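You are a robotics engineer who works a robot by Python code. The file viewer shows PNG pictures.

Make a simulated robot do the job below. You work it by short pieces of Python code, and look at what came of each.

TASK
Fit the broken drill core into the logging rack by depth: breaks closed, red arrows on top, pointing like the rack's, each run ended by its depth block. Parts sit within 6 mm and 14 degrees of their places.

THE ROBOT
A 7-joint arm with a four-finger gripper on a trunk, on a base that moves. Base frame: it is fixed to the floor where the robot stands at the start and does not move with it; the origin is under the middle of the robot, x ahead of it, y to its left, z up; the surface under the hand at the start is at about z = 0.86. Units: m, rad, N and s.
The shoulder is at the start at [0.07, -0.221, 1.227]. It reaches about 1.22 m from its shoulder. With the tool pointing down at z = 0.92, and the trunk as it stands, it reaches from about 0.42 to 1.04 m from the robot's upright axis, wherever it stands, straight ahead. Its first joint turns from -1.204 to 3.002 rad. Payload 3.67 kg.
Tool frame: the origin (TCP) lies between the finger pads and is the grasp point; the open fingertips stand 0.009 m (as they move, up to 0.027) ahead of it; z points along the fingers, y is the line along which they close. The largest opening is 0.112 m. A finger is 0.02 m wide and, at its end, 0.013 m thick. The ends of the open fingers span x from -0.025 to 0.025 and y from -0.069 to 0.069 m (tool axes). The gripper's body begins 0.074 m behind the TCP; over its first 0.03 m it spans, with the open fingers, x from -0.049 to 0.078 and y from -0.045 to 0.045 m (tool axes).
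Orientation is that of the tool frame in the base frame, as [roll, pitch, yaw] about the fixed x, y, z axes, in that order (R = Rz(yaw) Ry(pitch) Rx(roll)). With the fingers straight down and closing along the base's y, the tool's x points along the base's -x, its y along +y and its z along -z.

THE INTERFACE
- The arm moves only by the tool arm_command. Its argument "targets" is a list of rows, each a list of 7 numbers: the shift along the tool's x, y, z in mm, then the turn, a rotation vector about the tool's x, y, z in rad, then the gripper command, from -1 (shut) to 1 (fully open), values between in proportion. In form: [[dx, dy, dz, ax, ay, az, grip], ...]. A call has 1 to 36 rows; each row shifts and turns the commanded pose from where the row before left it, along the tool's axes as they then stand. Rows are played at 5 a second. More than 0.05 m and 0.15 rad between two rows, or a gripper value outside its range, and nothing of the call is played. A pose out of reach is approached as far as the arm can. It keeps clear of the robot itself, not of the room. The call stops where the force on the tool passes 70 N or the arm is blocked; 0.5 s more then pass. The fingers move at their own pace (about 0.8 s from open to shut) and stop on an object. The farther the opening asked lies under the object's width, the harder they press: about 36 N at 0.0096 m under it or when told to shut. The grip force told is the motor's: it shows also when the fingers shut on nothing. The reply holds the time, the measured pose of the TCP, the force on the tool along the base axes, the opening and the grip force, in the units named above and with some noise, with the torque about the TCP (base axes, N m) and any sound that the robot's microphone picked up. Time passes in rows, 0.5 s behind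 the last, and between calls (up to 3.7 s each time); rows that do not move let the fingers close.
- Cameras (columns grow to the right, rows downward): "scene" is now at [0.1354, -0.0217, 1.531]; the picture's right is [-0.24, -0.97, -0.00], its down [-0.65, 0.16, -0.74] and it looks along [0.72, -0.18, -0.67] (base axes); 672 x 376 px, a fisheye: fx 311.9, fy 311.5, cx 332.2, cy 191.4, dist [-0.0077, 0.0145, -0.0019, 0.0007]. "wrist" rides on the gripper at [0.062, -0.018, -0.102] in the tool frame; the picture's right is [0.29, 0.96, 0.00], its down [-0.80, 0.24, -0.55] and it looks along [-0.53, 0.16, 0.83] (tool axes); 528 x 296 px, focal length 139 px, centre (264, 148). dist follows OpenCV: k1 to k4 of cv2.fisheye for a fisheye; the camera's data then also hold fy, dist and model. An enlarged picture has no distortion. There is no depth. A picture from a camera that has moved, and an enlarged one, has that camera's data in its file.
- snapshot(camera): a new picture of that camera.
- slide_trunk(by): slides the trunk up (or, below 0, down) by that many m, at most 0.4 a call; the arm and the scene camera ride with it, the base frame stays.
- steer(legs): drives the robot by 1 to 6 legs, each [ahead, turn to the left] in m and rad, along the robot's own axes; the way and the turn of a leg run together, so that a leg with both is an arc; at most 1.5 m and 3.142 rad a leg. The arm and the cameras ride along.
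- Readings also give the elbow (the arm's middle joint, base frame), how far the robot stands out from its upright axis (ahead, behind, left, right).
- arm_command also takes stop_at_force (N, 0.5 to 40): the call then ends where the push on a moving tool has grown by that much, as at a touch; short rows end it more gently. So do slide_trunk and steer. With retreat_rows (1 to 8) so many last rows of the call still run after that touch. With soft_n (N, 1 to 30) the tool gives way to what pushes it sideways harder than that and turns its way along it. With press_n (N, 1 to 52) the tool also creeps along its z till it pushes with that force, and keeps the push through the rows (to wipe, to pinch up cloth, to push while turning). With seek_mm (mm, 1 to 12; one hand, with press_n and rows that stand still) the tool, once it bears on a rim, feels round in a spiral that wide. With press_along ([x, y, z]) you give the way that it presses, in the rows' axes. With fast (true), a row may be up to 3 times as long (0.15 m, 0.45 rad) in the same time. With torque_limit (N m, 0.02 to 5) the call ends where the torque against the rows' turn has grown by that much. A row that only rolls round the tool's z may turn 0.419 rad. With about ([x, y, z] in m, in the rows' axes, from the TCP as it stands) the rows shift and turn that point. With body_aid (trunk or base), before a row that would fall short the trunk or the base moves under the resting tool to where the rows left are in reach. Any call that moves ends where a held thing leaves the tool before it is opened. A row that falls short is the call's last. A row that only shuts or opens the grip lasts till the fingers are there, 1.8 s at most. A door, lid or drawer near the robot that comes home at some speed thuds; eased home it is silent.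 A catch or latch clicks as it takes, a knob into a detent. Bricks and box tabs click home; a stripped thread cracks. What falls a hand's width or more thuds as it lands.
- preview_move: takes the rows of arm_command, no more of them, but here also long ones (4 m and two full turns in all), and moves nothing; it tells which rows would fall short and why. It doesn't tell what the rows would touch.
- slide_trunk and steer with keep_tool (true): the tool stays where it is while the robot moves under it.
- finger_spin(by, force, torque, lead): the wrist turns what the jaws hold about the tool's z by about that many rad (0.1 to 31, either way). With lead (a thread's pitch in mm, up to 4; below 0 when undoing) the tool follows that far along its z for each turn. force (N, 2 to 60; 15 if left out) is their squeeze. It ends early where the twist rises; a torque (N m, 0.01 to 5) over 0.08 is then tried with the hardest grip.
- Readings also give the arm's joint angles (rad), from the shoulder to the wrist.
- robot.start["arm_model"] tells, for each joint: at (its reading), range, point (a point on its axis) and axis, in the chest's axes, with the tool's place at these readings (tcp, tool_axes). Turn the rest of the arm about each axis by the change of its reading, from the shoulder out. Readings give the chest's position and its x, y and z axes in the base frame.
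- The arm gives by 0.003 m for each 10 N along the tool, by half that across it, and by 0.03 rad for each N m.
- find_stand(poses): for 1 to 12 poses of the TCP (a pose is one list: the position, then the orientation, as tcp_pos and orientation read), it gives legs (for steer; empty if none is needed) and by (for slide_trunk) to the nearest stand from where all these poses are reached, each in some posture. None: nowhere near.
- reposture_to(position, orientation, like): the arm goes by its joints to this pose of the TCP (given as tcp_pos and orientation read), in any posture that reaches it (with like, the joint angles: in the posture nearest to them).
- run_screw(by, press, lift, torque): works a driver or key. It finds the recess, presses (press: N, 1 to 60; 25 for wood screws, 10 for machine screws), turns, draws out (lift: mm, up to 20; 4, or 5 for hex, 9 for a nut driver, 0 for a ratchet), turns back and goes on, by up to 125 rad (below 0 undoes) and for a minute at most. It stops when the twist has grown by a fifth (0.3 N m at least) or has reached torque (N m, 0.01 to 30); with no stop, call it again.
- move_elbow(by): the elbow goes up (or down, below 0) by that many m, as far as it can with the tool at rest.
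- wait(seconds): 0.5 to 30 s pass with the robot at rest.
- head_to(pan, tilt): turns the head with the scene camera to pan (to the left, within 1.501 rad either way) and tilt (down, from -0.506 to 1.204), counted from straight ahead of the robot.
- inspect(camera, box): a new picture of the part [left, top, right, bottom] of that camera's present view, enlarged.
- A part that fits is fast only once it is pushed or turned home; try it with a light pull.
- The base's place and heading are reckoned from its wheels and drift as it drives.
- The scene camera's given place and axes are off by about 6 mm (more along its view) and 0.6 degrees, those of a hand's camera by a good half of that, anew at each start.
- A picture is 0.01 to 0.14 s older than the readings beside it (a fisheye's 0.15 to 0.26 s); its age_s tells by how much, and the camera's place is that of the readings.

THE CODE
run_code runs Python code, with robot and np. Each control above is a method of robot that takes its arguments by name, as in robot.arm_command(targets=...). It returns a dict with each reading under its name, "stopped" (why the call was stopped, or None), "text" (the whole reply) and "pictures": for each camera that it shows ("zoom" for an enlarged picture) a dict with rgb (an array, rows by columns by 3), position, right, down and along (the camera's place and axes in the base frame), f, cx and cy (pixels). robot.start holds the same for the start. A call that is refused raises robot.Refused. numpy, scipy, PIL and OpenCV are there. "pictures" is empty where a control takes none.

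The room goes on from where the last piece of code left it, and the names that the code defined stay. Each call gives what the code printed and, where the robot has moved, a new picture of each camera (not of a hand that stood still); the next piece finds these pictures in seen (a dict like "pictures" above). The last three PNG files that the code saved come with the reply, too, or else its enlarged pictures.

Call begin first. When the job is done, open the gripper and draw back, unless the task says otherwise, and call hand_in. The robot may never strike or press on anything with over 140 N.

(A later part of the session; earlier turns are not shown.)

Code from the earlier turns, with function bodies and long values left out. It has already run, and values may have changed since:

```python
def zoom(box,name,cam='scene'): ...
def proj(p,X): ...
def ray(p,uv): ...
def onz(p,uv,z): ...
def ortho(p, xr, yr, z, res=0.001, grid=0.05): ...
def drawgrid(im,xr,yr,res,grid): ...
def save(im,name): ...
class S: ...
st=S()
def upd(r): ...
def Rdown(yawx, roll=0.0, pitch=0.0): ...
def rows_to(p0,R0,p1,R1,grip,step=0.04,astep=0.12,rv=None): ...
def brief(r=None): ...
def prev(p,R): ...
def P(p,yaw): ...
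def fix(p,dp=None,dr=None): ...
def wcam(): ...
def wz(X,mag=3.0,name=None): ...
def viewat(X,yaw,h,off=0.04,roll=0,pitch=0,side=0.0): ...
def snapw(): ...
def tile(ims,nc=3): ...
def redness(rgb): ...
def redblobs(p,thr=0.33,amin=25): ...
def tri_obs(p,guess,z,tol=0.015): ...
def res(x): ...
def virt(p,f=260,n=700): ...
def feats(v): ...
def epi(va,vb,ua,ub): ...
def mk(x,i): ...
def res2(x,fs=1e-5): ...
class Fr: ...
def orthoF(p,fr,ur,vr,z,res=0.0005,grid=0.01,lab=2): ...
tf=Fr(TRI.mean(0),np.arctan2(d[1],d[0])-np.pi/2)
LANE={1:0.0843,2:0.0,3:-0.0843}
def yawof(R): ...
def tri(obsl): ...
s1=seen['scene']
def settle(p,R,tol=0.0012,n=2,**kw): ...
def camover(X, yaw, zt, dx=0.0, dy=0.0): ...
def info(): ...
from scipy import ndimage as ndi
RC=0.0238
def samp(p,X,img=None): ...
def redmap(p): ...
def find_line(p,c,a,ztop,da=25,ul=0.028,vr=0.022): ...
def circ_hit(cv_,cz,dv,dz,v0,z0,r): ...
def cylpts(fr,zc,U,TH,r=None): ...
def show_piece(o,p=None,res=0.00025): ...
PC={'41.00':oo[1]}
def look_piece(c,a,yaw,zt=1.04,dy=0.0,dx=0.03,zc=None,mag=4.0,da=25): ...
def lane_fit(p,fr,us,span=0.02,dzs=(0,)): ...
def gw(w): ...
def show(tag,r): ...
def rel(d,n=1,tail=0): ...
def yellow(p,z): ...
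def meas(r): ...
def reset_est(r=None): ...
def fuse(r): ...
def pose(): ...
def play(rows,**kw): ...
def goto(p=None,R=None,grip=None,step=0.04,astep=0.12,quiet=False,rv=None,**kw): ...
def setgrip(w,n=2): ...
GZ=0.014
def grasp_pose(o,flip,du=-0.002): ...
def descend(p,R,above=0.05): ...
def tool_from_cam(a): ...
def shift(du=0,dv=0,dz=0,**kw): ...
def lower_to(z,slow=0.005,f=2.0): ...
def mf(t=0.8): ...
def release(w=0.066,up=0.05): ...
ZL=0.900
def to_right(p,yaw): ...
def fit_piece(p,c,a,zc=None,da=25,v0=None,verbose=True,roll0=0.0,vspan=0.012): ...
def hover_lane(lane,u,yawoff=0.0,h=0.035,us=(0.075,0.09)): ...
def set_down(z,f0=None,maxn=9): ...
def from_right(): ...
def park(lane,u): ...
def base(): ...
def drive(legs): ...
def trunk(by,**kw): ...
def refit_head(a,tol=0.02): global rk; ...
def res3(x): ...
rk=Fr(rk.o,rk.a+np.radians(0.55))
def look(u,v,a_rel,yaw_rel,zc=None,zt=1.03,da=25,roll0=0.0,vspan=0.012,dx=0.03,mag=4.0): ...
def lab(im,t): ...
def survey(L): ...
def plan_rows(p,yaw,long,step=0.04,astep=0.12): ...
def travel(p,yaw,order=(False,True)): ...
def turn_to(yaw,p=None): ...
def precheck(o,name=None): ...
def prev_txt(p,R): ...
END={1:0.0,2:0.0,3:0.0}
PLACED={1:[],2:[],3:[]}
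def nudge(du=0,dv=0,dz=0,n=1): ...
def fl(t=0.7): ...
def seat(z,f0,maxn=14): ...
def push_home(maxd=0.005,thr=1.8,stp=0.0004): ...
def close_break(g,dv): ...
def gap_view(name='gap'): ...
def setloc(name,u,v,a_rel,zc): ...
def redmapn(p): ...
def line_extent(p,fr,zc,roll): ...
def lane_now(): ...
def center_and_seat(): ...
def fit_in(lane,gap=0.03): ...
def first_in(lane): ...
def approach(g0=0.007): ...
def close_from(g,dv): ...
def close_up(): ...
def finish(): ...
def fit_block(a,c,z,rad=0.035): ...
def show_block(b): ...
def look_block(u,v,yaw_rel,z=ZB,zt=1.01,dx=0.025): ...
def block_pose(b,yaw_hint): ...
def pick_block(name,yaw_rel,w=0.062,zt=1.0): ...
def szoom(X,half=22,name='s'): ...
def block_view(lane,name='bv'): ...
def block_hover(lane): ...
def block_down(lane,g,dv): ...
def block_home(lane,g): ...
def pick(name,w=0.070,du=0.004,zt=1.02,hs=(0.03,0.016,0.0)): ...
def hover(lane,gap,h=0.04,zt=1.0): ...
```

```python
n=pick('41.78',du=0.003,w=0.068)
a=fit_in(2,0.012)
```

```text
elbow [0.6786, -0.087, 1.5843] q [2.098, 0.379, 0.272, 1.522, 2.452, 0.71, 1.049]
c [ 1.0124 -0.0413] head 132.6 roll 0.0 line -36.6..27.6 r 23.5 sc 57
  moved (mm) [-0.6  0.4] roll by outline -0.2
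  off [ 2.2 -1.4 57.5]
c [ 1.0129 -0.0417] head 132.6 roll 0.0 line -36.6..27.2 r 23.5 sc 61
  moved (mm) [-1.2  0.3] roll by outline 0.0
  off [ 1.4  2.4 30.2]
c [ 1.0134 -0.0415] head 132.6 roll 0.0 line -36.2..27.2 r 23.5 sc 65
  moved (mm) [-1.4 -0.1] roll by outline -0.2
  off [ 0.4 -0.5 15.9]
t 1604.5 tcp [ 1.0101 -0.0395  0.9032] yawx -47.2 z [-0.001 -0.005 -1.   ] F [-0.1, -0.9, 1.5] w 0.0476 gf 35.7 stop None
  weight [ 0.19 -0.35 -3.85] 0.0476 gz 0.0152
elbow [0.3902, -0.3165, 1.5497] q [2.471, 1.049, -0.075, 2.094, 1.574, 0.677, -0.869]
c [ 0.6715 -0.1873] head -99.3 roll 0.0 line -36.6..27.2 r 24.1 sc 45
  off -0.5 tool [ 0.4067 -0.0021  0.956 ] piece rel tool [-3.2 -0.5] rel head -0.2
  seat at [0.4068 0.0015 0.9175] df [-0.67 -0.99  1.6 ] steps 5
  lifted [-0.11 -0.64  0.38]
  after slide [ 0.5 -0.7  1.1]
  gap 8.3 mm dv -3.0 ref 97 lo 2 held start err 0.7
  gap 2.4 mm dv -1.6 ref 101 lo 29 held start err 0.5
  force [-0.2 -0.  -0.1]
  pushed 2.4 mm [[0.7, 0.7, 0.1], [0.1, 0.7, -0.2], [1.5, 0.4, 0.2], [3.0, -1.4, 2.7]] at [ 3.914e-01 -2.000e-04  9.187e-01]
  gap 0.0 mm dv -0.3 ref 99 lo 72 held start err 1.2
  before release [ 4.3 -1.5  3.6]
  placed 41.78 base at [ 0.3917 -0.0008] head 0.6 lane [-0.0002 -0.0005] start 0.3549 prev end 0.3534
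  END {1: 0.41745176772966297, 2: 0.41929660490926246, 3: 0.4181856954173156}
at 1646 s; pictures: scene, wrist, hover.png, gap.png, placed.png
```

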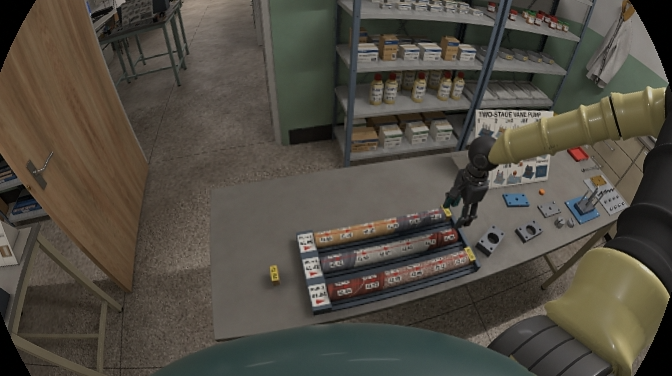

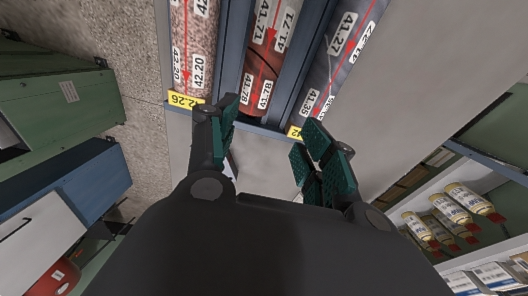

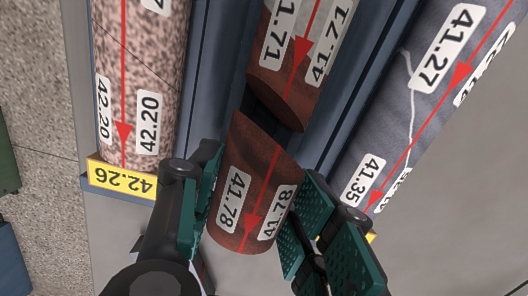

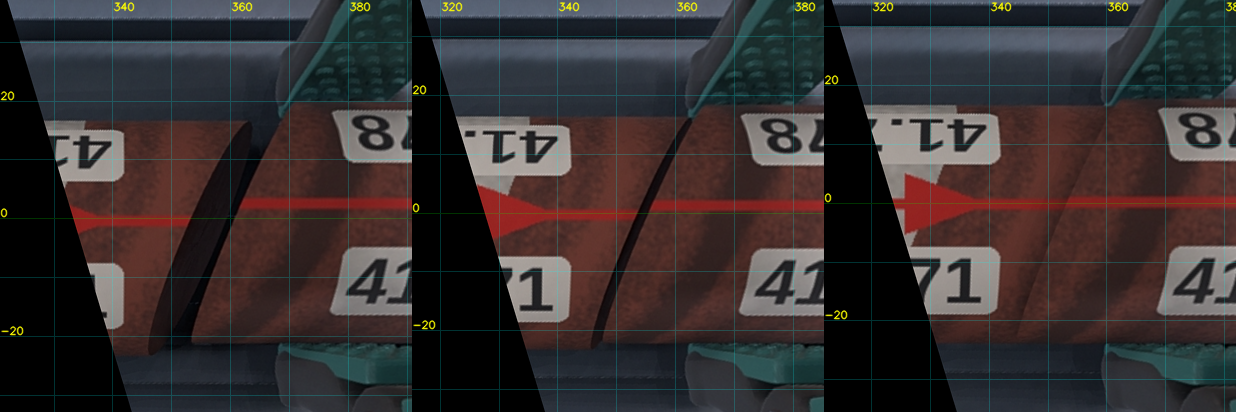

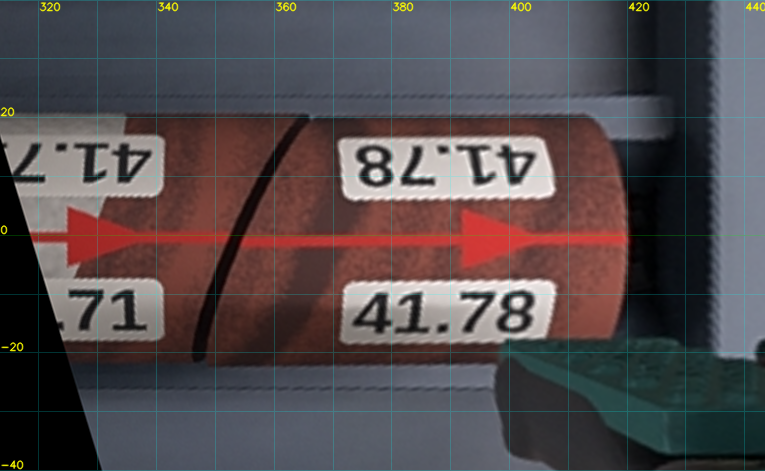

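```python
def arrow_base(a,u,v):
    c=rk.w([u,v,0.915]); sc_,ang,vl=find_line(a,c,rk.a,ZL+RC,3,ul=0.022,vr=0.012); fr=Fr(Fr(c,ang).w([0,vl,0]),ang)
    us=np.arange(-0.008,0.008,0.0001); U,Vv=np.meshgrid(us,np.r_[np.arange(-0.0042,-0.0025,0.0002),np.arange(0.0025,0.0042,0.0002)])
    pr=samp(a,fr.w(np.stack([U,Vv,np.full_like(U,ZL+RC-0.0003)],-1)),redmapn(a)).mean(0); ub=us[np.argmax(ndi.gaussian_filter1d(pr,3,order=1))]
    return rk.l(fr.w([ub,0,0]))[:2],np.degrees(ang-rk.a)
def regrip(name,lane,ub,du):
    R=Rdown(rk.a+np.pi); st.grip=gw(0.062); p=rk.w([ub+du,LANE[lane],ZL+GZ]); goto(p+[0,0,0.055],R,step=0.01,quiet=True)
    for hh in (0.03,0.014,0.0):
        upd(robot.wait(seconds=0.7)); a=wz(rk.w([ub,LANE[lane],0.92]),2.6); q,ang=arrow_base(a,ub,LANE[lane]); pt,_=tool_from_cam(a)
        d=np.r_[q+[du,0],ZL+GZ]-rk.l(pt); print('  off',np.round(d*1e3,1),'%.1f'%ang)
        if np.abs(d[:2]).max()>0.006: raise RuntimeError('off')
        p0,_=pose(); tgt=p0+rk.R@(d*[0.75,0.75,1]); goto([tgt[0],tgt[1],p0[2]-0.003],R,quiet=True)
        r=goto(tgt+[0,0,hh],R,stop_at_force=4,step=0.006,quiet=True)
        if r['stopped']: raise RuntimeError('stopped')
    fe=fl(1.0); setgrip(0.052,1); setgrip(0.034,2); brief()
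    upd(robot.wait(seconds=0.5)); a=wz(rk.w([ub,LANE[lane],0.92]),2.6); q,ang=arrow_base(a,ub,LANE[lane]); pl=rk.l(tool_from_cam(a)[0])
    st.held=name; st.lane=lane; st.du=pl[0]-q[0]; st.s=PC[name]['u0']-st.du; st.gz=pl[2]-ZL; st.f0=fe+[0,0,-3.1]; st.gapims=[]
    print('  du %.4f gz %.4f'%(st.du,st.gz),'force',np.round(fl()-st.f0,1))
regrip('41.78',2,0.3917,0.006)
for i in range(4):
    nudge(dz=0.0005); f=fl()-st.f0; print(np.round(f,1))
    if f[2]<1.2: break
g,dv=gap_view(); f=push_home(0.005,thr=2.5); g,dv=gap_view()
```

```text
off [  0.2   0.3 -55. ] 0.6
  off [  0.3  -0.8 -29.4] 0.4
  off [ -0.3   0.9 -14.5] 0.4
t 1657.2 tcp [ 0.6748 -0.1816  0.9131] yawx 80.5 z [-0.003  0.003 -1.   ] F [-1.4, -0.8, 1.7] w 0.0477 gf 35.7 stop None
  du 0.0055 gz 0.0148 force [ 1.7 -1.4  4.8]
[ 1.3 -1.7  2.3]
[ 0.  -0.6  1.2]
[0.3 0.  1. ]
  gap 3.9 mm dv -0.7 ref 106 lo 14 held start err -0.9
  pushed 4.4 mm [[0.1, -0.4, 1.0], [0.2, -0.3, 0.6], [1.5, -0.5, 1.0], [3.7, -1.4, 0.9]] at [ 3.947e-01 -1.000e-04  9.157e-01]
  gap 0.0 mm dv -0.6 ref 114 lo 106 held start err -0.5
at 1676 s; pictures: scene, wrist, gap.png
```

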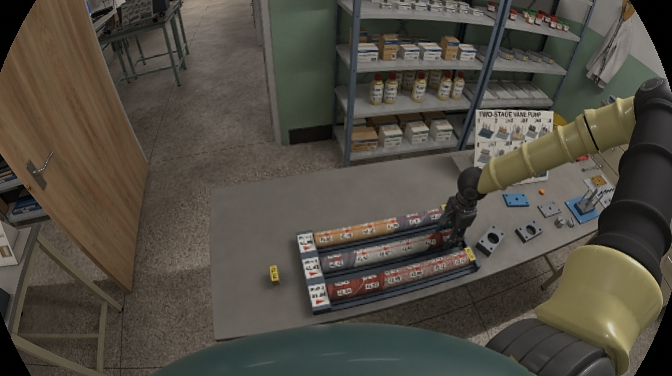

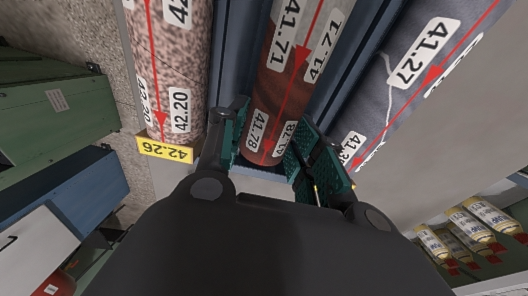

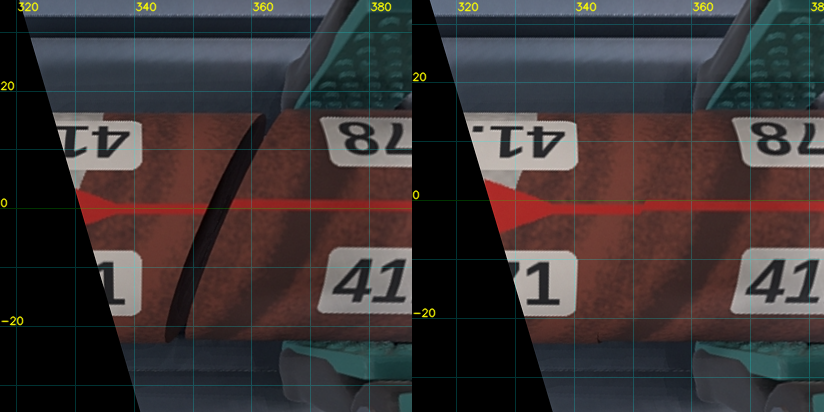

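```python
for i in range(6):
    f=fl()-st.f0; print(np.round(f,1),np.round(rk.l(pose()[0]),4))
    if f[2]>3.6: break
    nudge(dz=-0.0004)
PLACED[2].pop(); END[2]=0.3534
a=finish()
```

```text
[ 3.6 -1.8  1.4] [ 3.947e-01 -1.000e-04  9.157e-01]
[ 3.9 -1.8  1.2] [ 3.949e-01 -2.000e-04  9.156e-01]
[ 5.1 -1.6  2.7] [ 3.950e-01 -2.000e-04  9.155e-01]
[ 4.6 -1.9  2.9] [ 3.951e-01 -2.000e-04  9.154e-01]
[ 5.1 -0.5  3. ] [ 3.952e-01 -2.000e-04  9.153e-01]
[ 4.5 -1.8  3. ] [ 3.953e-01 -3.000e-04  9.151e-01]
  before release [ 6.7 -2.9  8.1]
  placed 41.78 base at [ 0.3885 -0.0007] head -0.2 lane [-0.0009 -0.0009] start 0.3517 prev end 0.3534
  END {1: 0.41745176772966297, 2: 0.4161124515330971, 3: 0.4181856954173156}
at 1687 s; pictures: scene, wrist, placed.png
```

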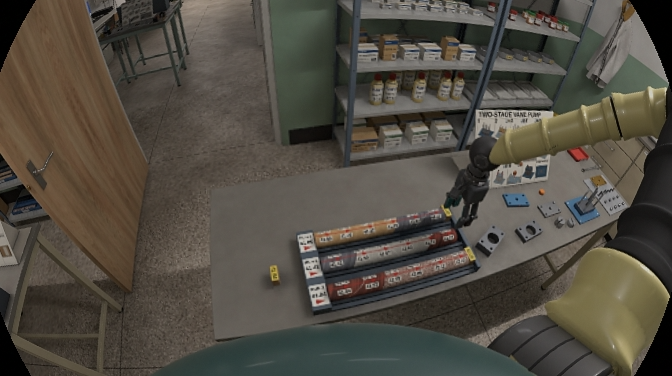

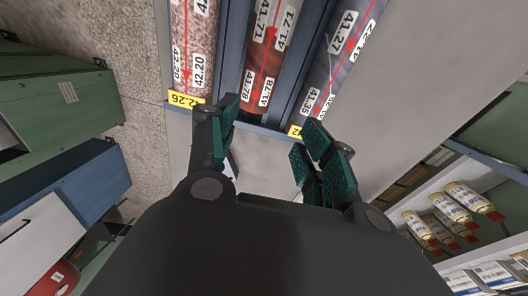

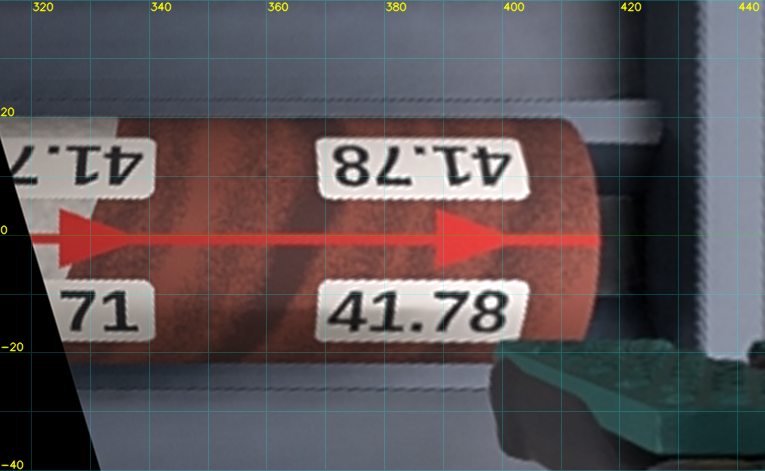

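```python
END[2]=0.417
goto(pose()[0]+[0,0,0.02],quiet=True)
tgt,Rn=pick_block('41.84',180,w=0.064,zt=1.02)
goto(tgt+[0,0,0.05],Rn,step=0.01,quiet=True); goto([tgt[0],tgt[1],1.02],Rn,quiet=True)
g,dv,ang=block_hover(2)
f=block_down(2,g,dv)
g,dv,ang=block_view(2)
```

```text
elbow [0.7174, 0.016, 1.6044] q [2.093, 0.194, 0.71, 2.187, 1.656, 0.696, 0.171]
  block at [-1.304e-01 -1.000e-04] long axis 89.6 label 44.1 x 17.7
  off [ 0.7 -0.2 42.8]
  block at [-0.1308  0.0008] long axis 90.0 label 43.8 x 17.8
  off [ 0.5 -0.  19.5]
t 1699.1 tcp [0.7555 0.324  0.919 ] yawx 80.7 z [ 0.004  0.    -1.   ] F [-0.6, 0.2, 1.2] w 0.0474 gf 35.2 stop None
  bz 0.0120
elbow [0.3355, -0.313, 1.5847] q [2.742, 1.059, -0.23, 2.084, 1.735, 0.778, -1.065]
  block at [0.4287 0.0037] long axis 90.0 label 43.8 x 17.6
  tool [0.4442 0.0029 0.9903] core end 0.4167 line v 0.0003 gap 2.0 dv -3.5 turn 0.0
  block at [ 0.4294 -0.0023] long axis 90.0 label 43.8 x 17.6
  tool [ 0.4449 -0.0031  0.9628] core end 0.4162 line v -0.0008 gap 3.2 dv 1.5 turn 0.0
[-0.4  0.2  0.2]
  block at [0.4296 0.0005] long axis 89.4 label 43.9 x 17.7
  tool [ 4.453e-01 -3.000e-04  9.398e-01] core end 0.4175 line v 0.0007 gap 2.1 dv 0.2 turn -0.6
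[-0.2  0.3  0.2]
  seat at [ 0.4453 -0.0013  0.9317] df [ 0.96 -0.61  4.94] steps 6
  block at [ 0.4302 -0.0008] long axis 89.5 label 43.8 x 17.7
  tool [ 0.4458 -0.0016  0.9321] core end 0.4173 line v -0.0010 gap 2.9 dv -0.3 turn -0.5
at 1724 s; pictures: scene, wrist, pre.png, bv.png
```

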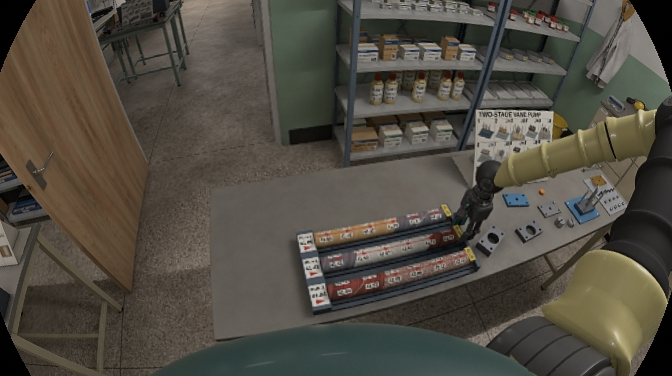

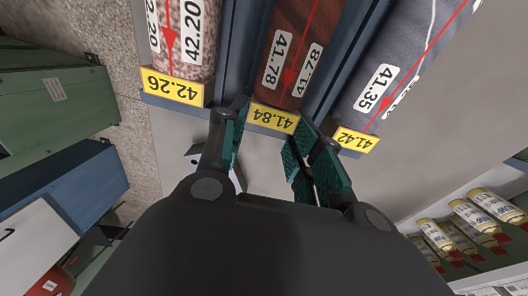

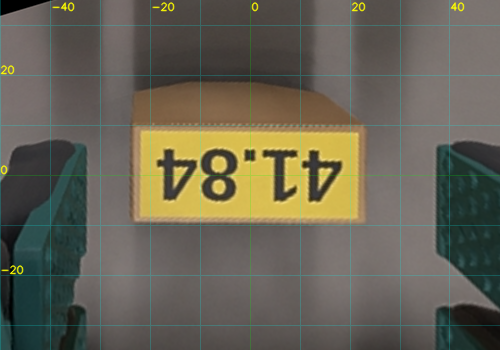

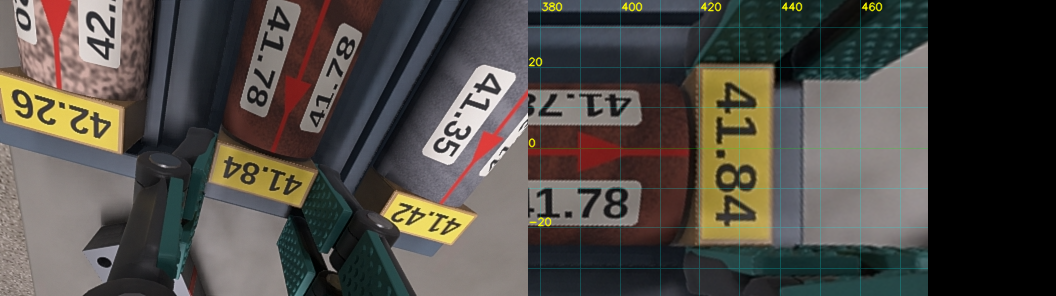

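```python
for i in range(5):
    f=fl()-st.f0; print(np.round(f,1))
    if f[2]<1.0: break
    nudge(dz=0.0006)
g,dv,ang=block_view(2)
def block_home(lane,g):
    if g>0.0015: nudge(du=-(g-0.0012))
    f=push_home(0.005,thr=2.0); g,dv,ang=block_view(lane)
    if f[0]<1.5 or g>0.0015: raise RuntimeError('no touch')
    for i in range(6):
        nudge(dz=-0.0005); f=fl()-st.f0
        if f[2]>1.5: break
    print('  before release',np.round(f,1))
    setgrip(0.052,1); setgrip(0.062,2); q,R=pose(); goto(q+[0,0,0.03],R,step=0.006,quiet=True); st.held=None
    c=rk.w([END[lane]+0.01,LANE[lane],0.919]); p,R=camover(c,np.degrees(rk.a)+180,1.0,0.012); goto(p,R,quiet=True); upd(robot.wait(seconds=0.5))
    a=wz(c,2.6); b=fit_block(a,c,0.919)
    save(orthoF(a,rk,(END[lane]-0.05,END[lane]+0.05),(LANE[lane]-0.04,LANE[lane]+0.04),0.919,0.00015),'placed')
block_home(2,g)
```

```text
[ 0.4 -0.2  4.6]
[0.5 0.1 2.5]
[-0.3 -0.1 -0.1]
  block at [ 0.43   -0.0012] long axis 90.0 label 43.8 x 17.6
  tool [ 0.4455 -0.002   0.9331] core end 0.4175 line v -0.0009 gap 2.5 dv 0.3 turn 0.0
  pushed 1.6 mm [[0.5, -0.2, -0.1], [0.8, -0.2, 0.3], [0.7, -0.3, -0.2], [3.7, 0.5, 1.9]] at [ 0.4429 -0.0015  0.9332]
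  block at [ 4.274e-01 -3.000e-04] long axis 89.5 label 43.7 x 17.7
  tool [ 0.443  -0.001   0.9327] core end 0.4169 line v -0.0003 gap 0.5 dv -0.0 turn -0.5
  before release [3.7 0.6 1.7]
  block at [ 0.4273 -0.0006] long axis 89.7 label 43.9 x 17.8
at 1740 s; pictures: scene, wrist, bv.png, placed.png
```

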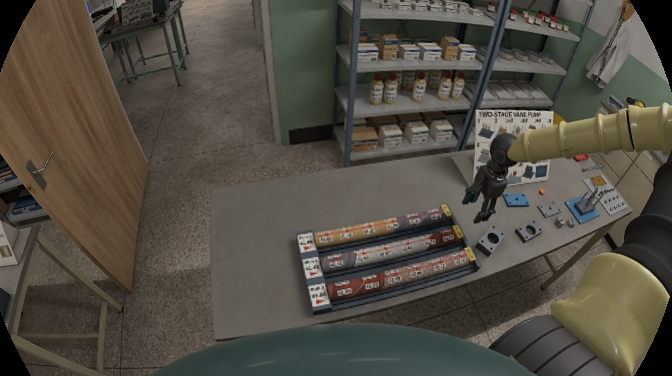

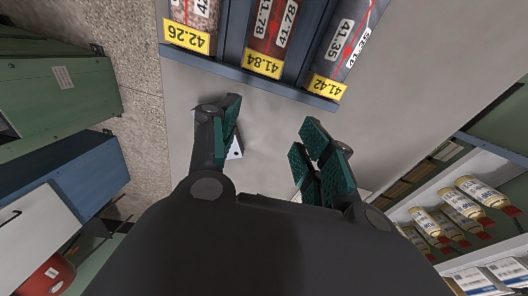

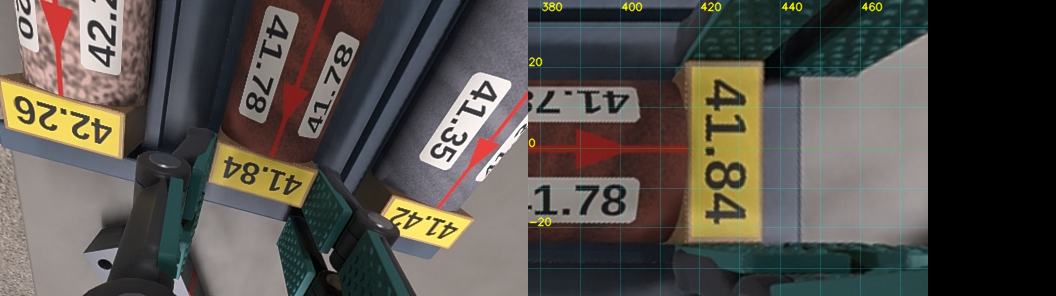

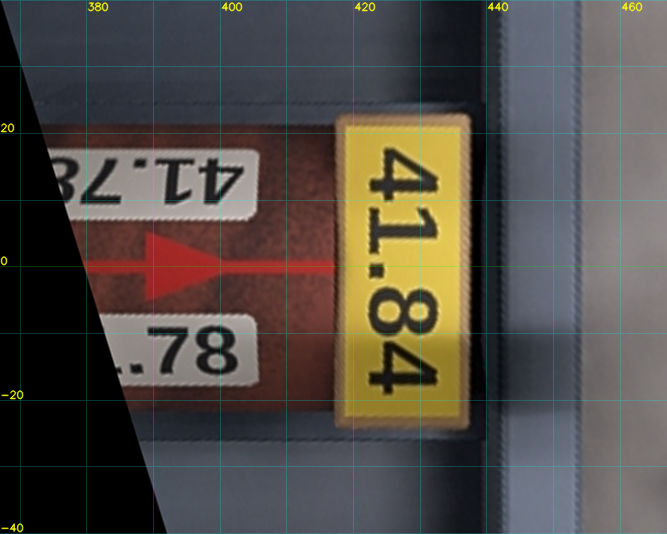

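```python
goto(pose()[0]+[0,0,0.08],quiet=True); setgrip(0.112,2)
FV=[]
for u in (0.40,0.31,0.22,0.13,0.04):
    c=rk.w([u,0,0.92]); p,R=camover(c,np.degrees(rk.a)+180,1.10,0.035); travel(p,yawof(R)); upd(robot.wait(seconds=0.7)); FV.append((u,wz(c,2.6)))
strips=[]
for u,a in FV[::-1]:
    lo=-0.06 if u==0.04 else u-0.045; hi=0.47 if u==0.40 else u+0.045
    strips.append(orthoF(a,rk,(lo,hi-1e-6),(-0.13,0.13),ZL+RC,0.0003,grid=0))
save(np.concatenate(strips,1),'mosaic')
for lane in (1,2,3):
    prev_=None
    for name,ub in PLACED[lane]:
        u,a=min(FV,key=lambda t:abs(t[0]-ub)); q,ang=arrow_base(a,ub,LANE[lane]); o=PC[name]
        nom=-o['u0']+0.0002 if prev_ is None else prev_[0]+prev_[1]['u1']-o['u0']+0.0006; prev_=(nom,o)
        print(lane,name,'u %.1f (closed chain %.1f)'%(q[0]*1e3,nom*1e3),'line off centre %.1f'%((q[1]-LANE[lane])*1e3),'yaw %.1f'%ang)
```

```text
1 41.00 u 31.9 (closed chain 31.6) line off centre -0.9 yaw 0.0
1 41.06 u 91.5 (closed chain 91.6) line off centre -1.0 yaw -0.2
1 41.12 u 161.2 (closed chain 161.2) line off centre -0.7 yaw -0.2
1 41.20 u 237.3 (closed chain 235.8) line off centre -0.9 yaw 0.0
1 41.27 u 309.2 (closed chain 310.0) line off centre -0.5 yaw 0.0
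1 41.35 u 385.7 (closed chain 384.4) line off centre 0.3 yaw -0.2
2 41.42 u 41.5 (closed chain 41.8) line off centre -0.4 yaw 0.0
2 41.50 u 116.6 (closed chain 116.2) line off centre -0.3 yaw -0.2
2 41.57 u 182.6 (closed chain 180.8) line off centre -1.3 yaw -0.2
2 41.63 u 251.8 (closed chain 250.4) line off centre -0.7 yaw -0.2
2 41.71 u 324.2 (closed chain 325.0) line off centre -0.3 yaw -0.2
2 41.78 u 390.0 (closed chain 389.4) line off centre 0.4 yaw -0.2
3 41.84 u 41.0 (closed chain 41.4) line off centre -1.2 yaw 0.0
3 41.92 u 115.8 (closed chain 115.6) line off centre -1.2 yaw 0.0
3 41.99 u 182.3 (closed chain 180.4) line off centre -0.2 yaw -0.2
3 42.05 u 246.8 (closed chain 244.8) line off centre -0.2 yaw 0.0
3 42.12 u 319.4 (closed chain 319.0) line off centre -0.2 yaw 0.0
3 42.20 u 390.8 (closed chain 388.6) line off centre 0.5 yaw -0.2
at 1753 s; pictures: scene, wrist, mosaic.png
```

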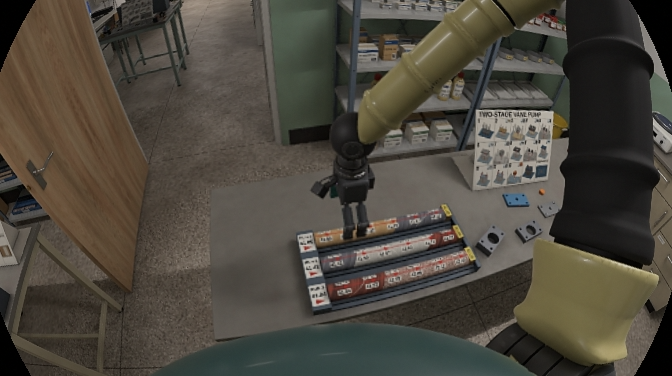

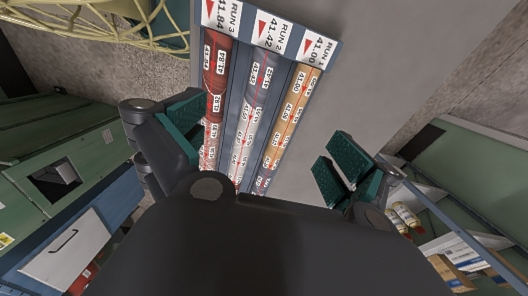

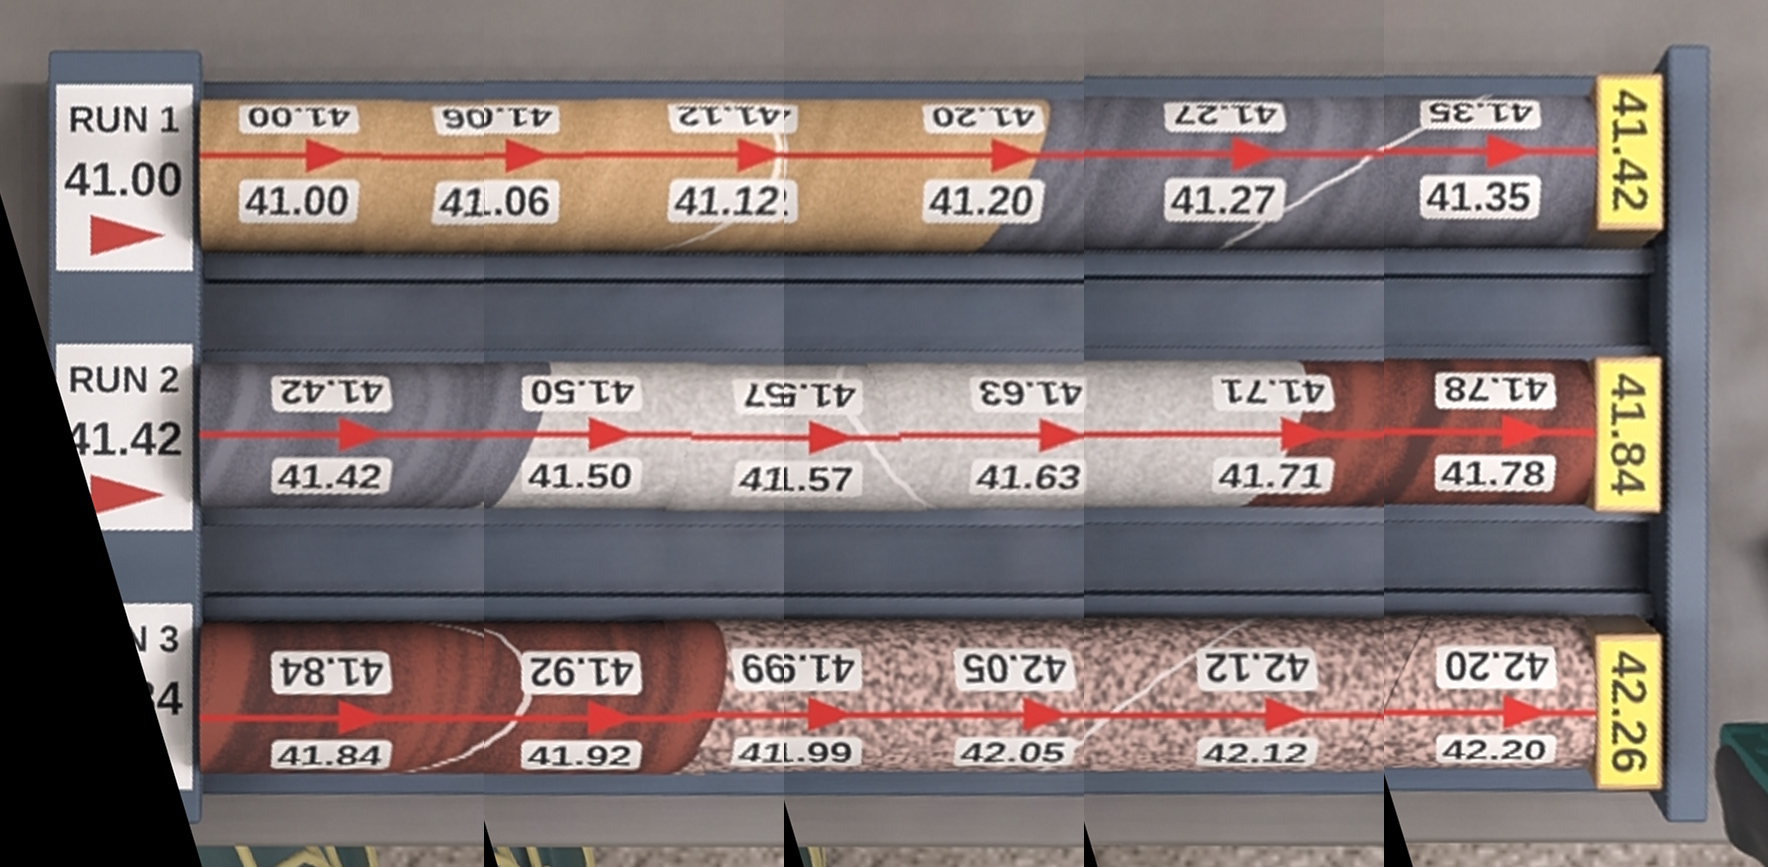

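```python
travel(rk.w([-0.12,0.06,1.17]),rk.a+np.pi); brief(); info()
upd(robot.head_to(pan=-0.6,tilt=0.8)); upd(robot.wait(seconds=2.0))
z=szoom(rk.w([0.41,0.0,0.9]),28,'a')
s3_=robot.snapshot(camera='scene')['pictures']['scene']
rk0=Fr(tf.w([0.028,0.0189,0]),tf.a+np.radians(0.55))
save(tile([orthoF(s1,rk0,(0.42,1.40),(-0.17,0.40),0.865,0.0011,0.1,1),orthoF(s3_,rk,(0.42,1.40),(-0.17,0.40),0.865,0.0011,0.1,1)],1),'b')
```

```text
t 1755.4 tcp [0.8137 0.3221 1.1685] yawx 81.3 z [-0.001 -0.001 -1.   ] F [-0.8, 0.4, 0.1] w 0.1118 gf 0.0 stop None
elbow [0.6349, 0.0175, 1.7194] q [2.36, 0.216, 0.735, 2.089, 2.164, 0.785, -0.288]
a (672, 672, 3) {'position': array([0.347 , 0.3231, 1.6691]), 'right': array([-6.784e-01, -7.347e-01, -1.000e-04]), 'down': array([-0.5273,  0.4869, -0.6963]), 'along': array([ 0.5117, -0.4723, -0.7177]), 'f': 2357.5, 'cx': -59.2, 'cy': 51.4, 'age_s': 0.209}
at 1759 s; pictures: scene, wrist, a.png, b.png
```

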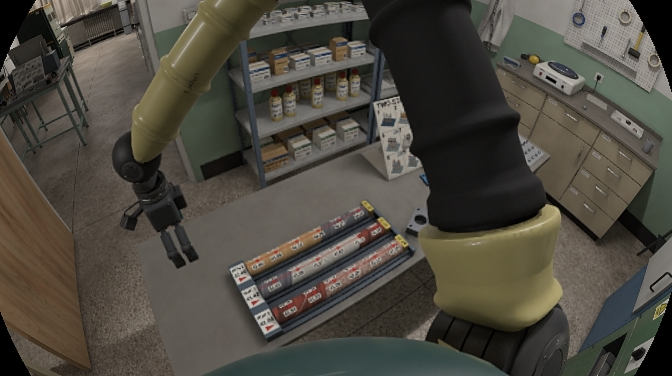

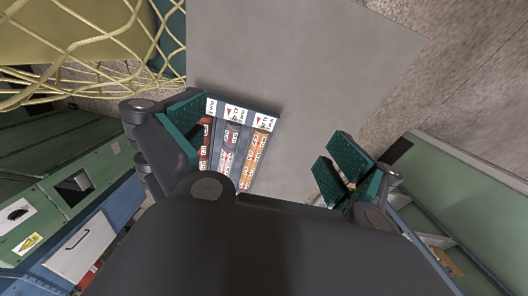

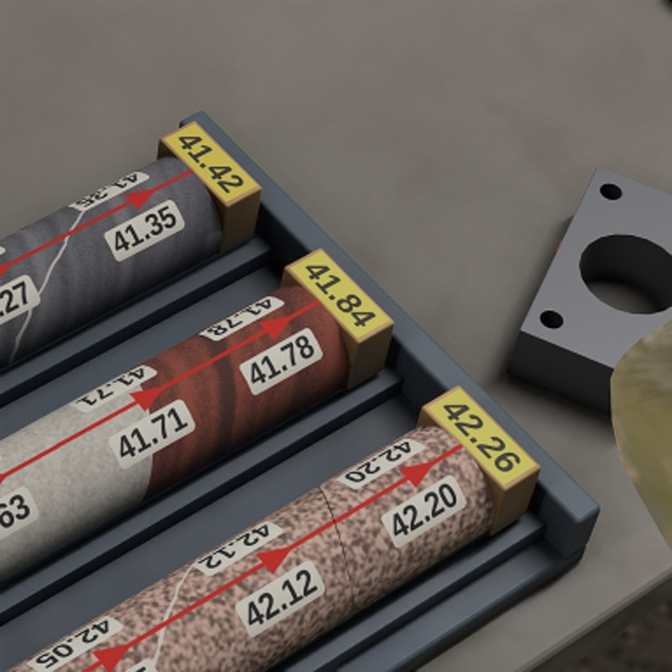

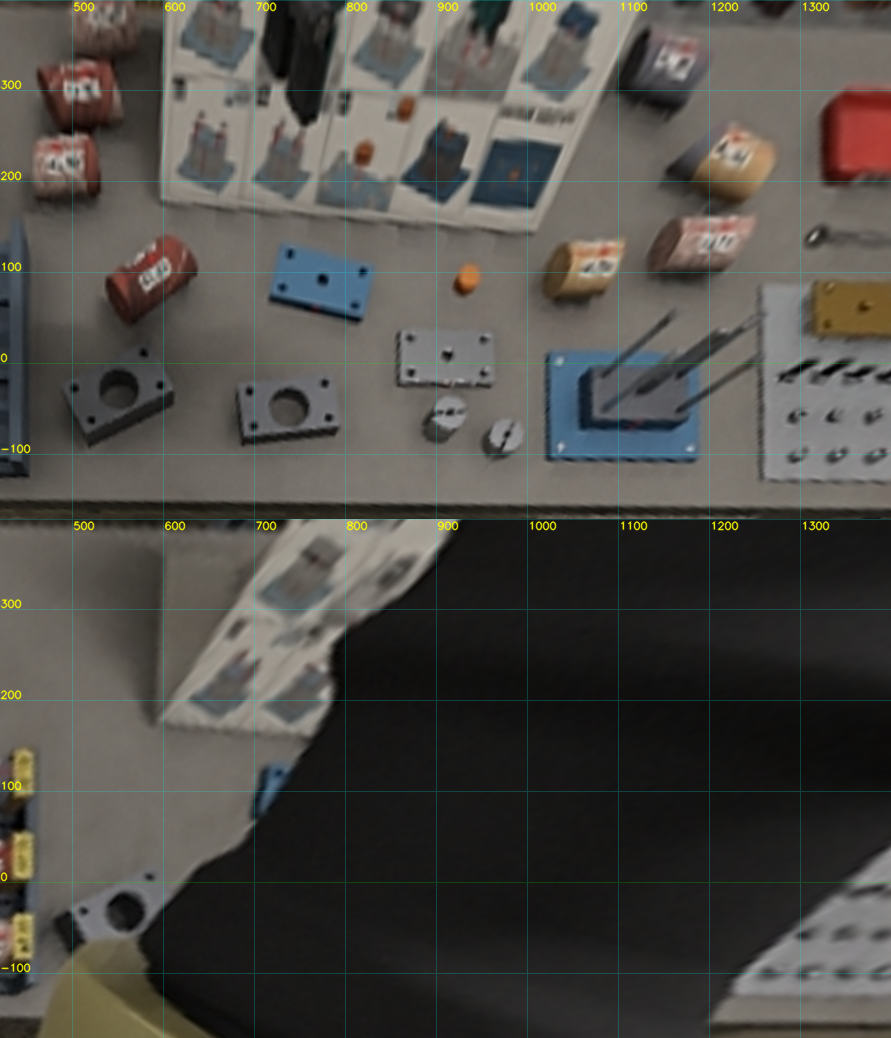

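```python
travel(rk.w([0.42,-0.02,1.2]),rk.a+np.pi); brief(); info()
upd(robot.head_to(pan=-0.45,tilt=0.8)); upd(robot.wait(seconds=1.0))
s3_=robot.snapshot(camera='scene')['pictures']['scene']
save(tile([orthoF(s1,rk0,(0.42,1.40),(-0.17,0.40),0.865,0.0011,0.1,1),orthoF(s3_,rk,(0.42,1.40),(-0.17,0.40),0.865,0.0011,0.1,1)],1),'b')
z=szoom(rk.w([0.19,0.0,0.9]),70,'a')
```

```text
t 1762.4 tcp [ 0.6562 -0.1973  1.1984] yawx 81.2 z [-0.001  0.002 -1.   ] F [0.1, 0.2, -0.2] w 0.1118 gf 0.0 stop None
elbow [0.3315, -0.162, 1.7781] q [2.962, 0.611, -0.389, 2.185, 2.344, 0.686, -1.445]
a (672, 672, 3) {'position': array([0.3547, 0.3324, 1.6689]), 'right': array([-5.614e-01, -8.276e-01, -5.000e-04]), 'down': array([-0.5938,  0.4032, -0.6963]), 'along': array([ 0.5764, -0.3906, -0.7178]), 'f': 846.4, 'cx': 266.8, 'cy': 103.3, 'age_s': 0.204}
at 1764 s; pictures: scene, wrist, b.png, a.png
```

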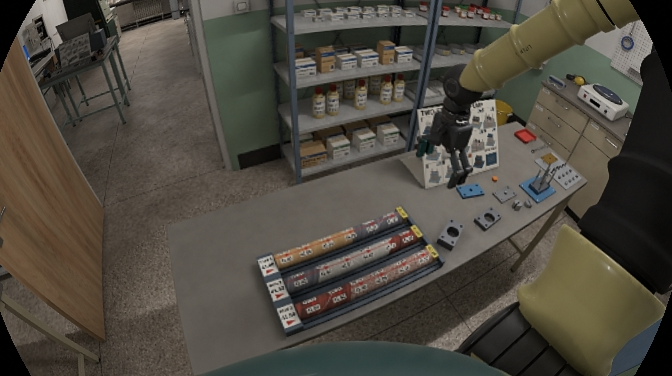

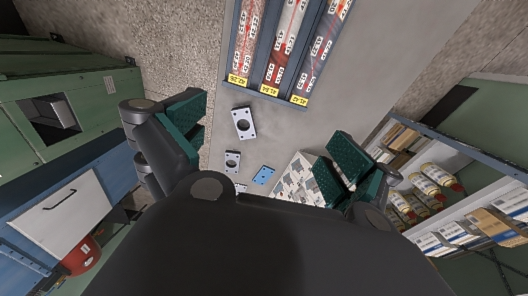

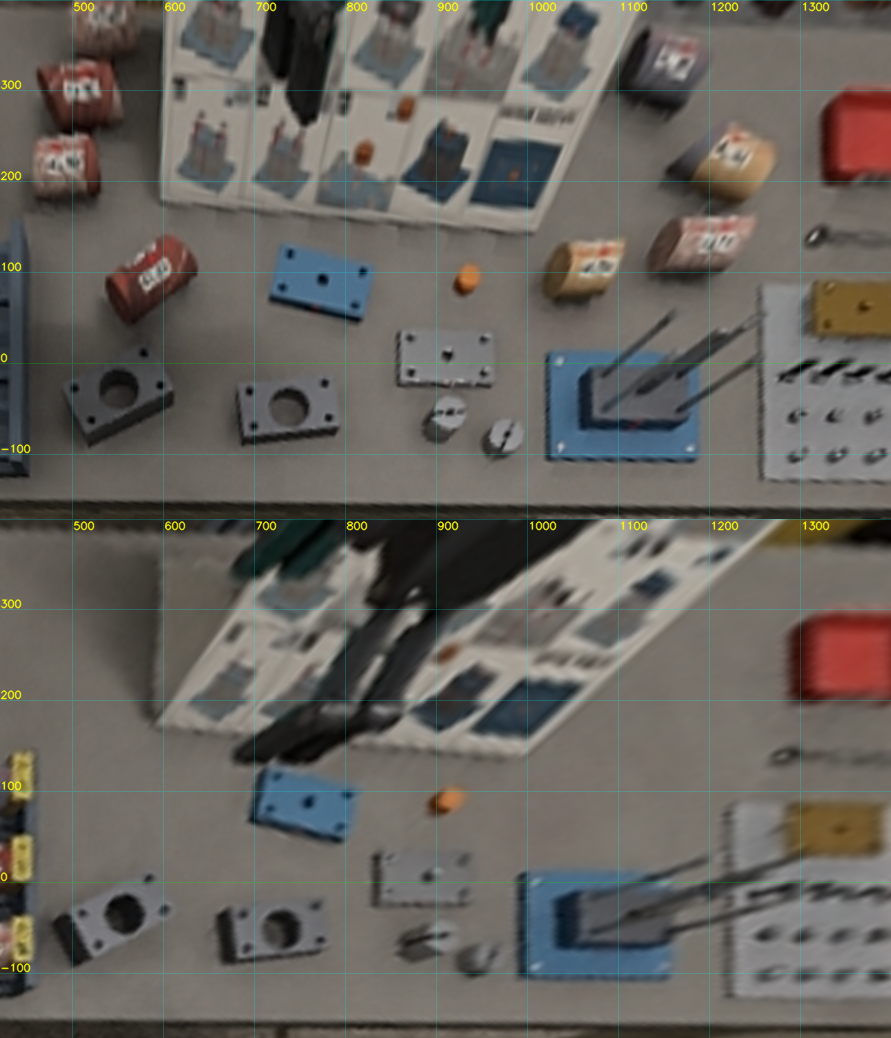

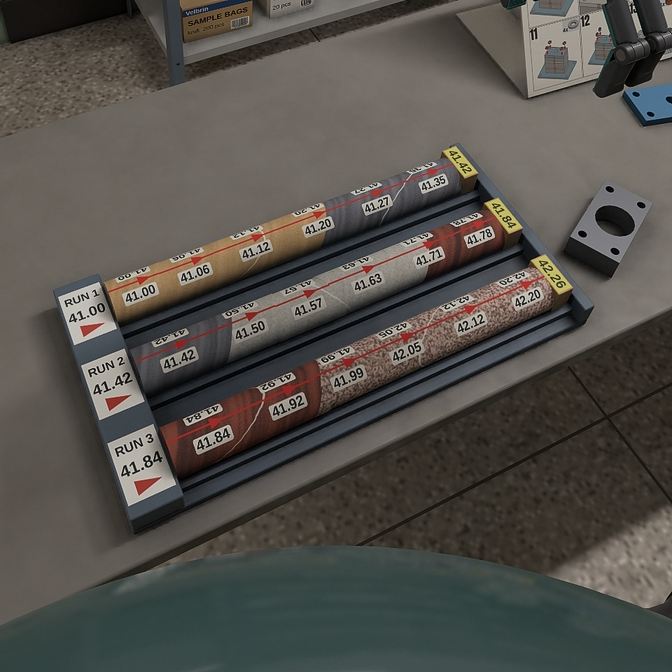

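Request:
hand_in()

```text
Handed in.
```

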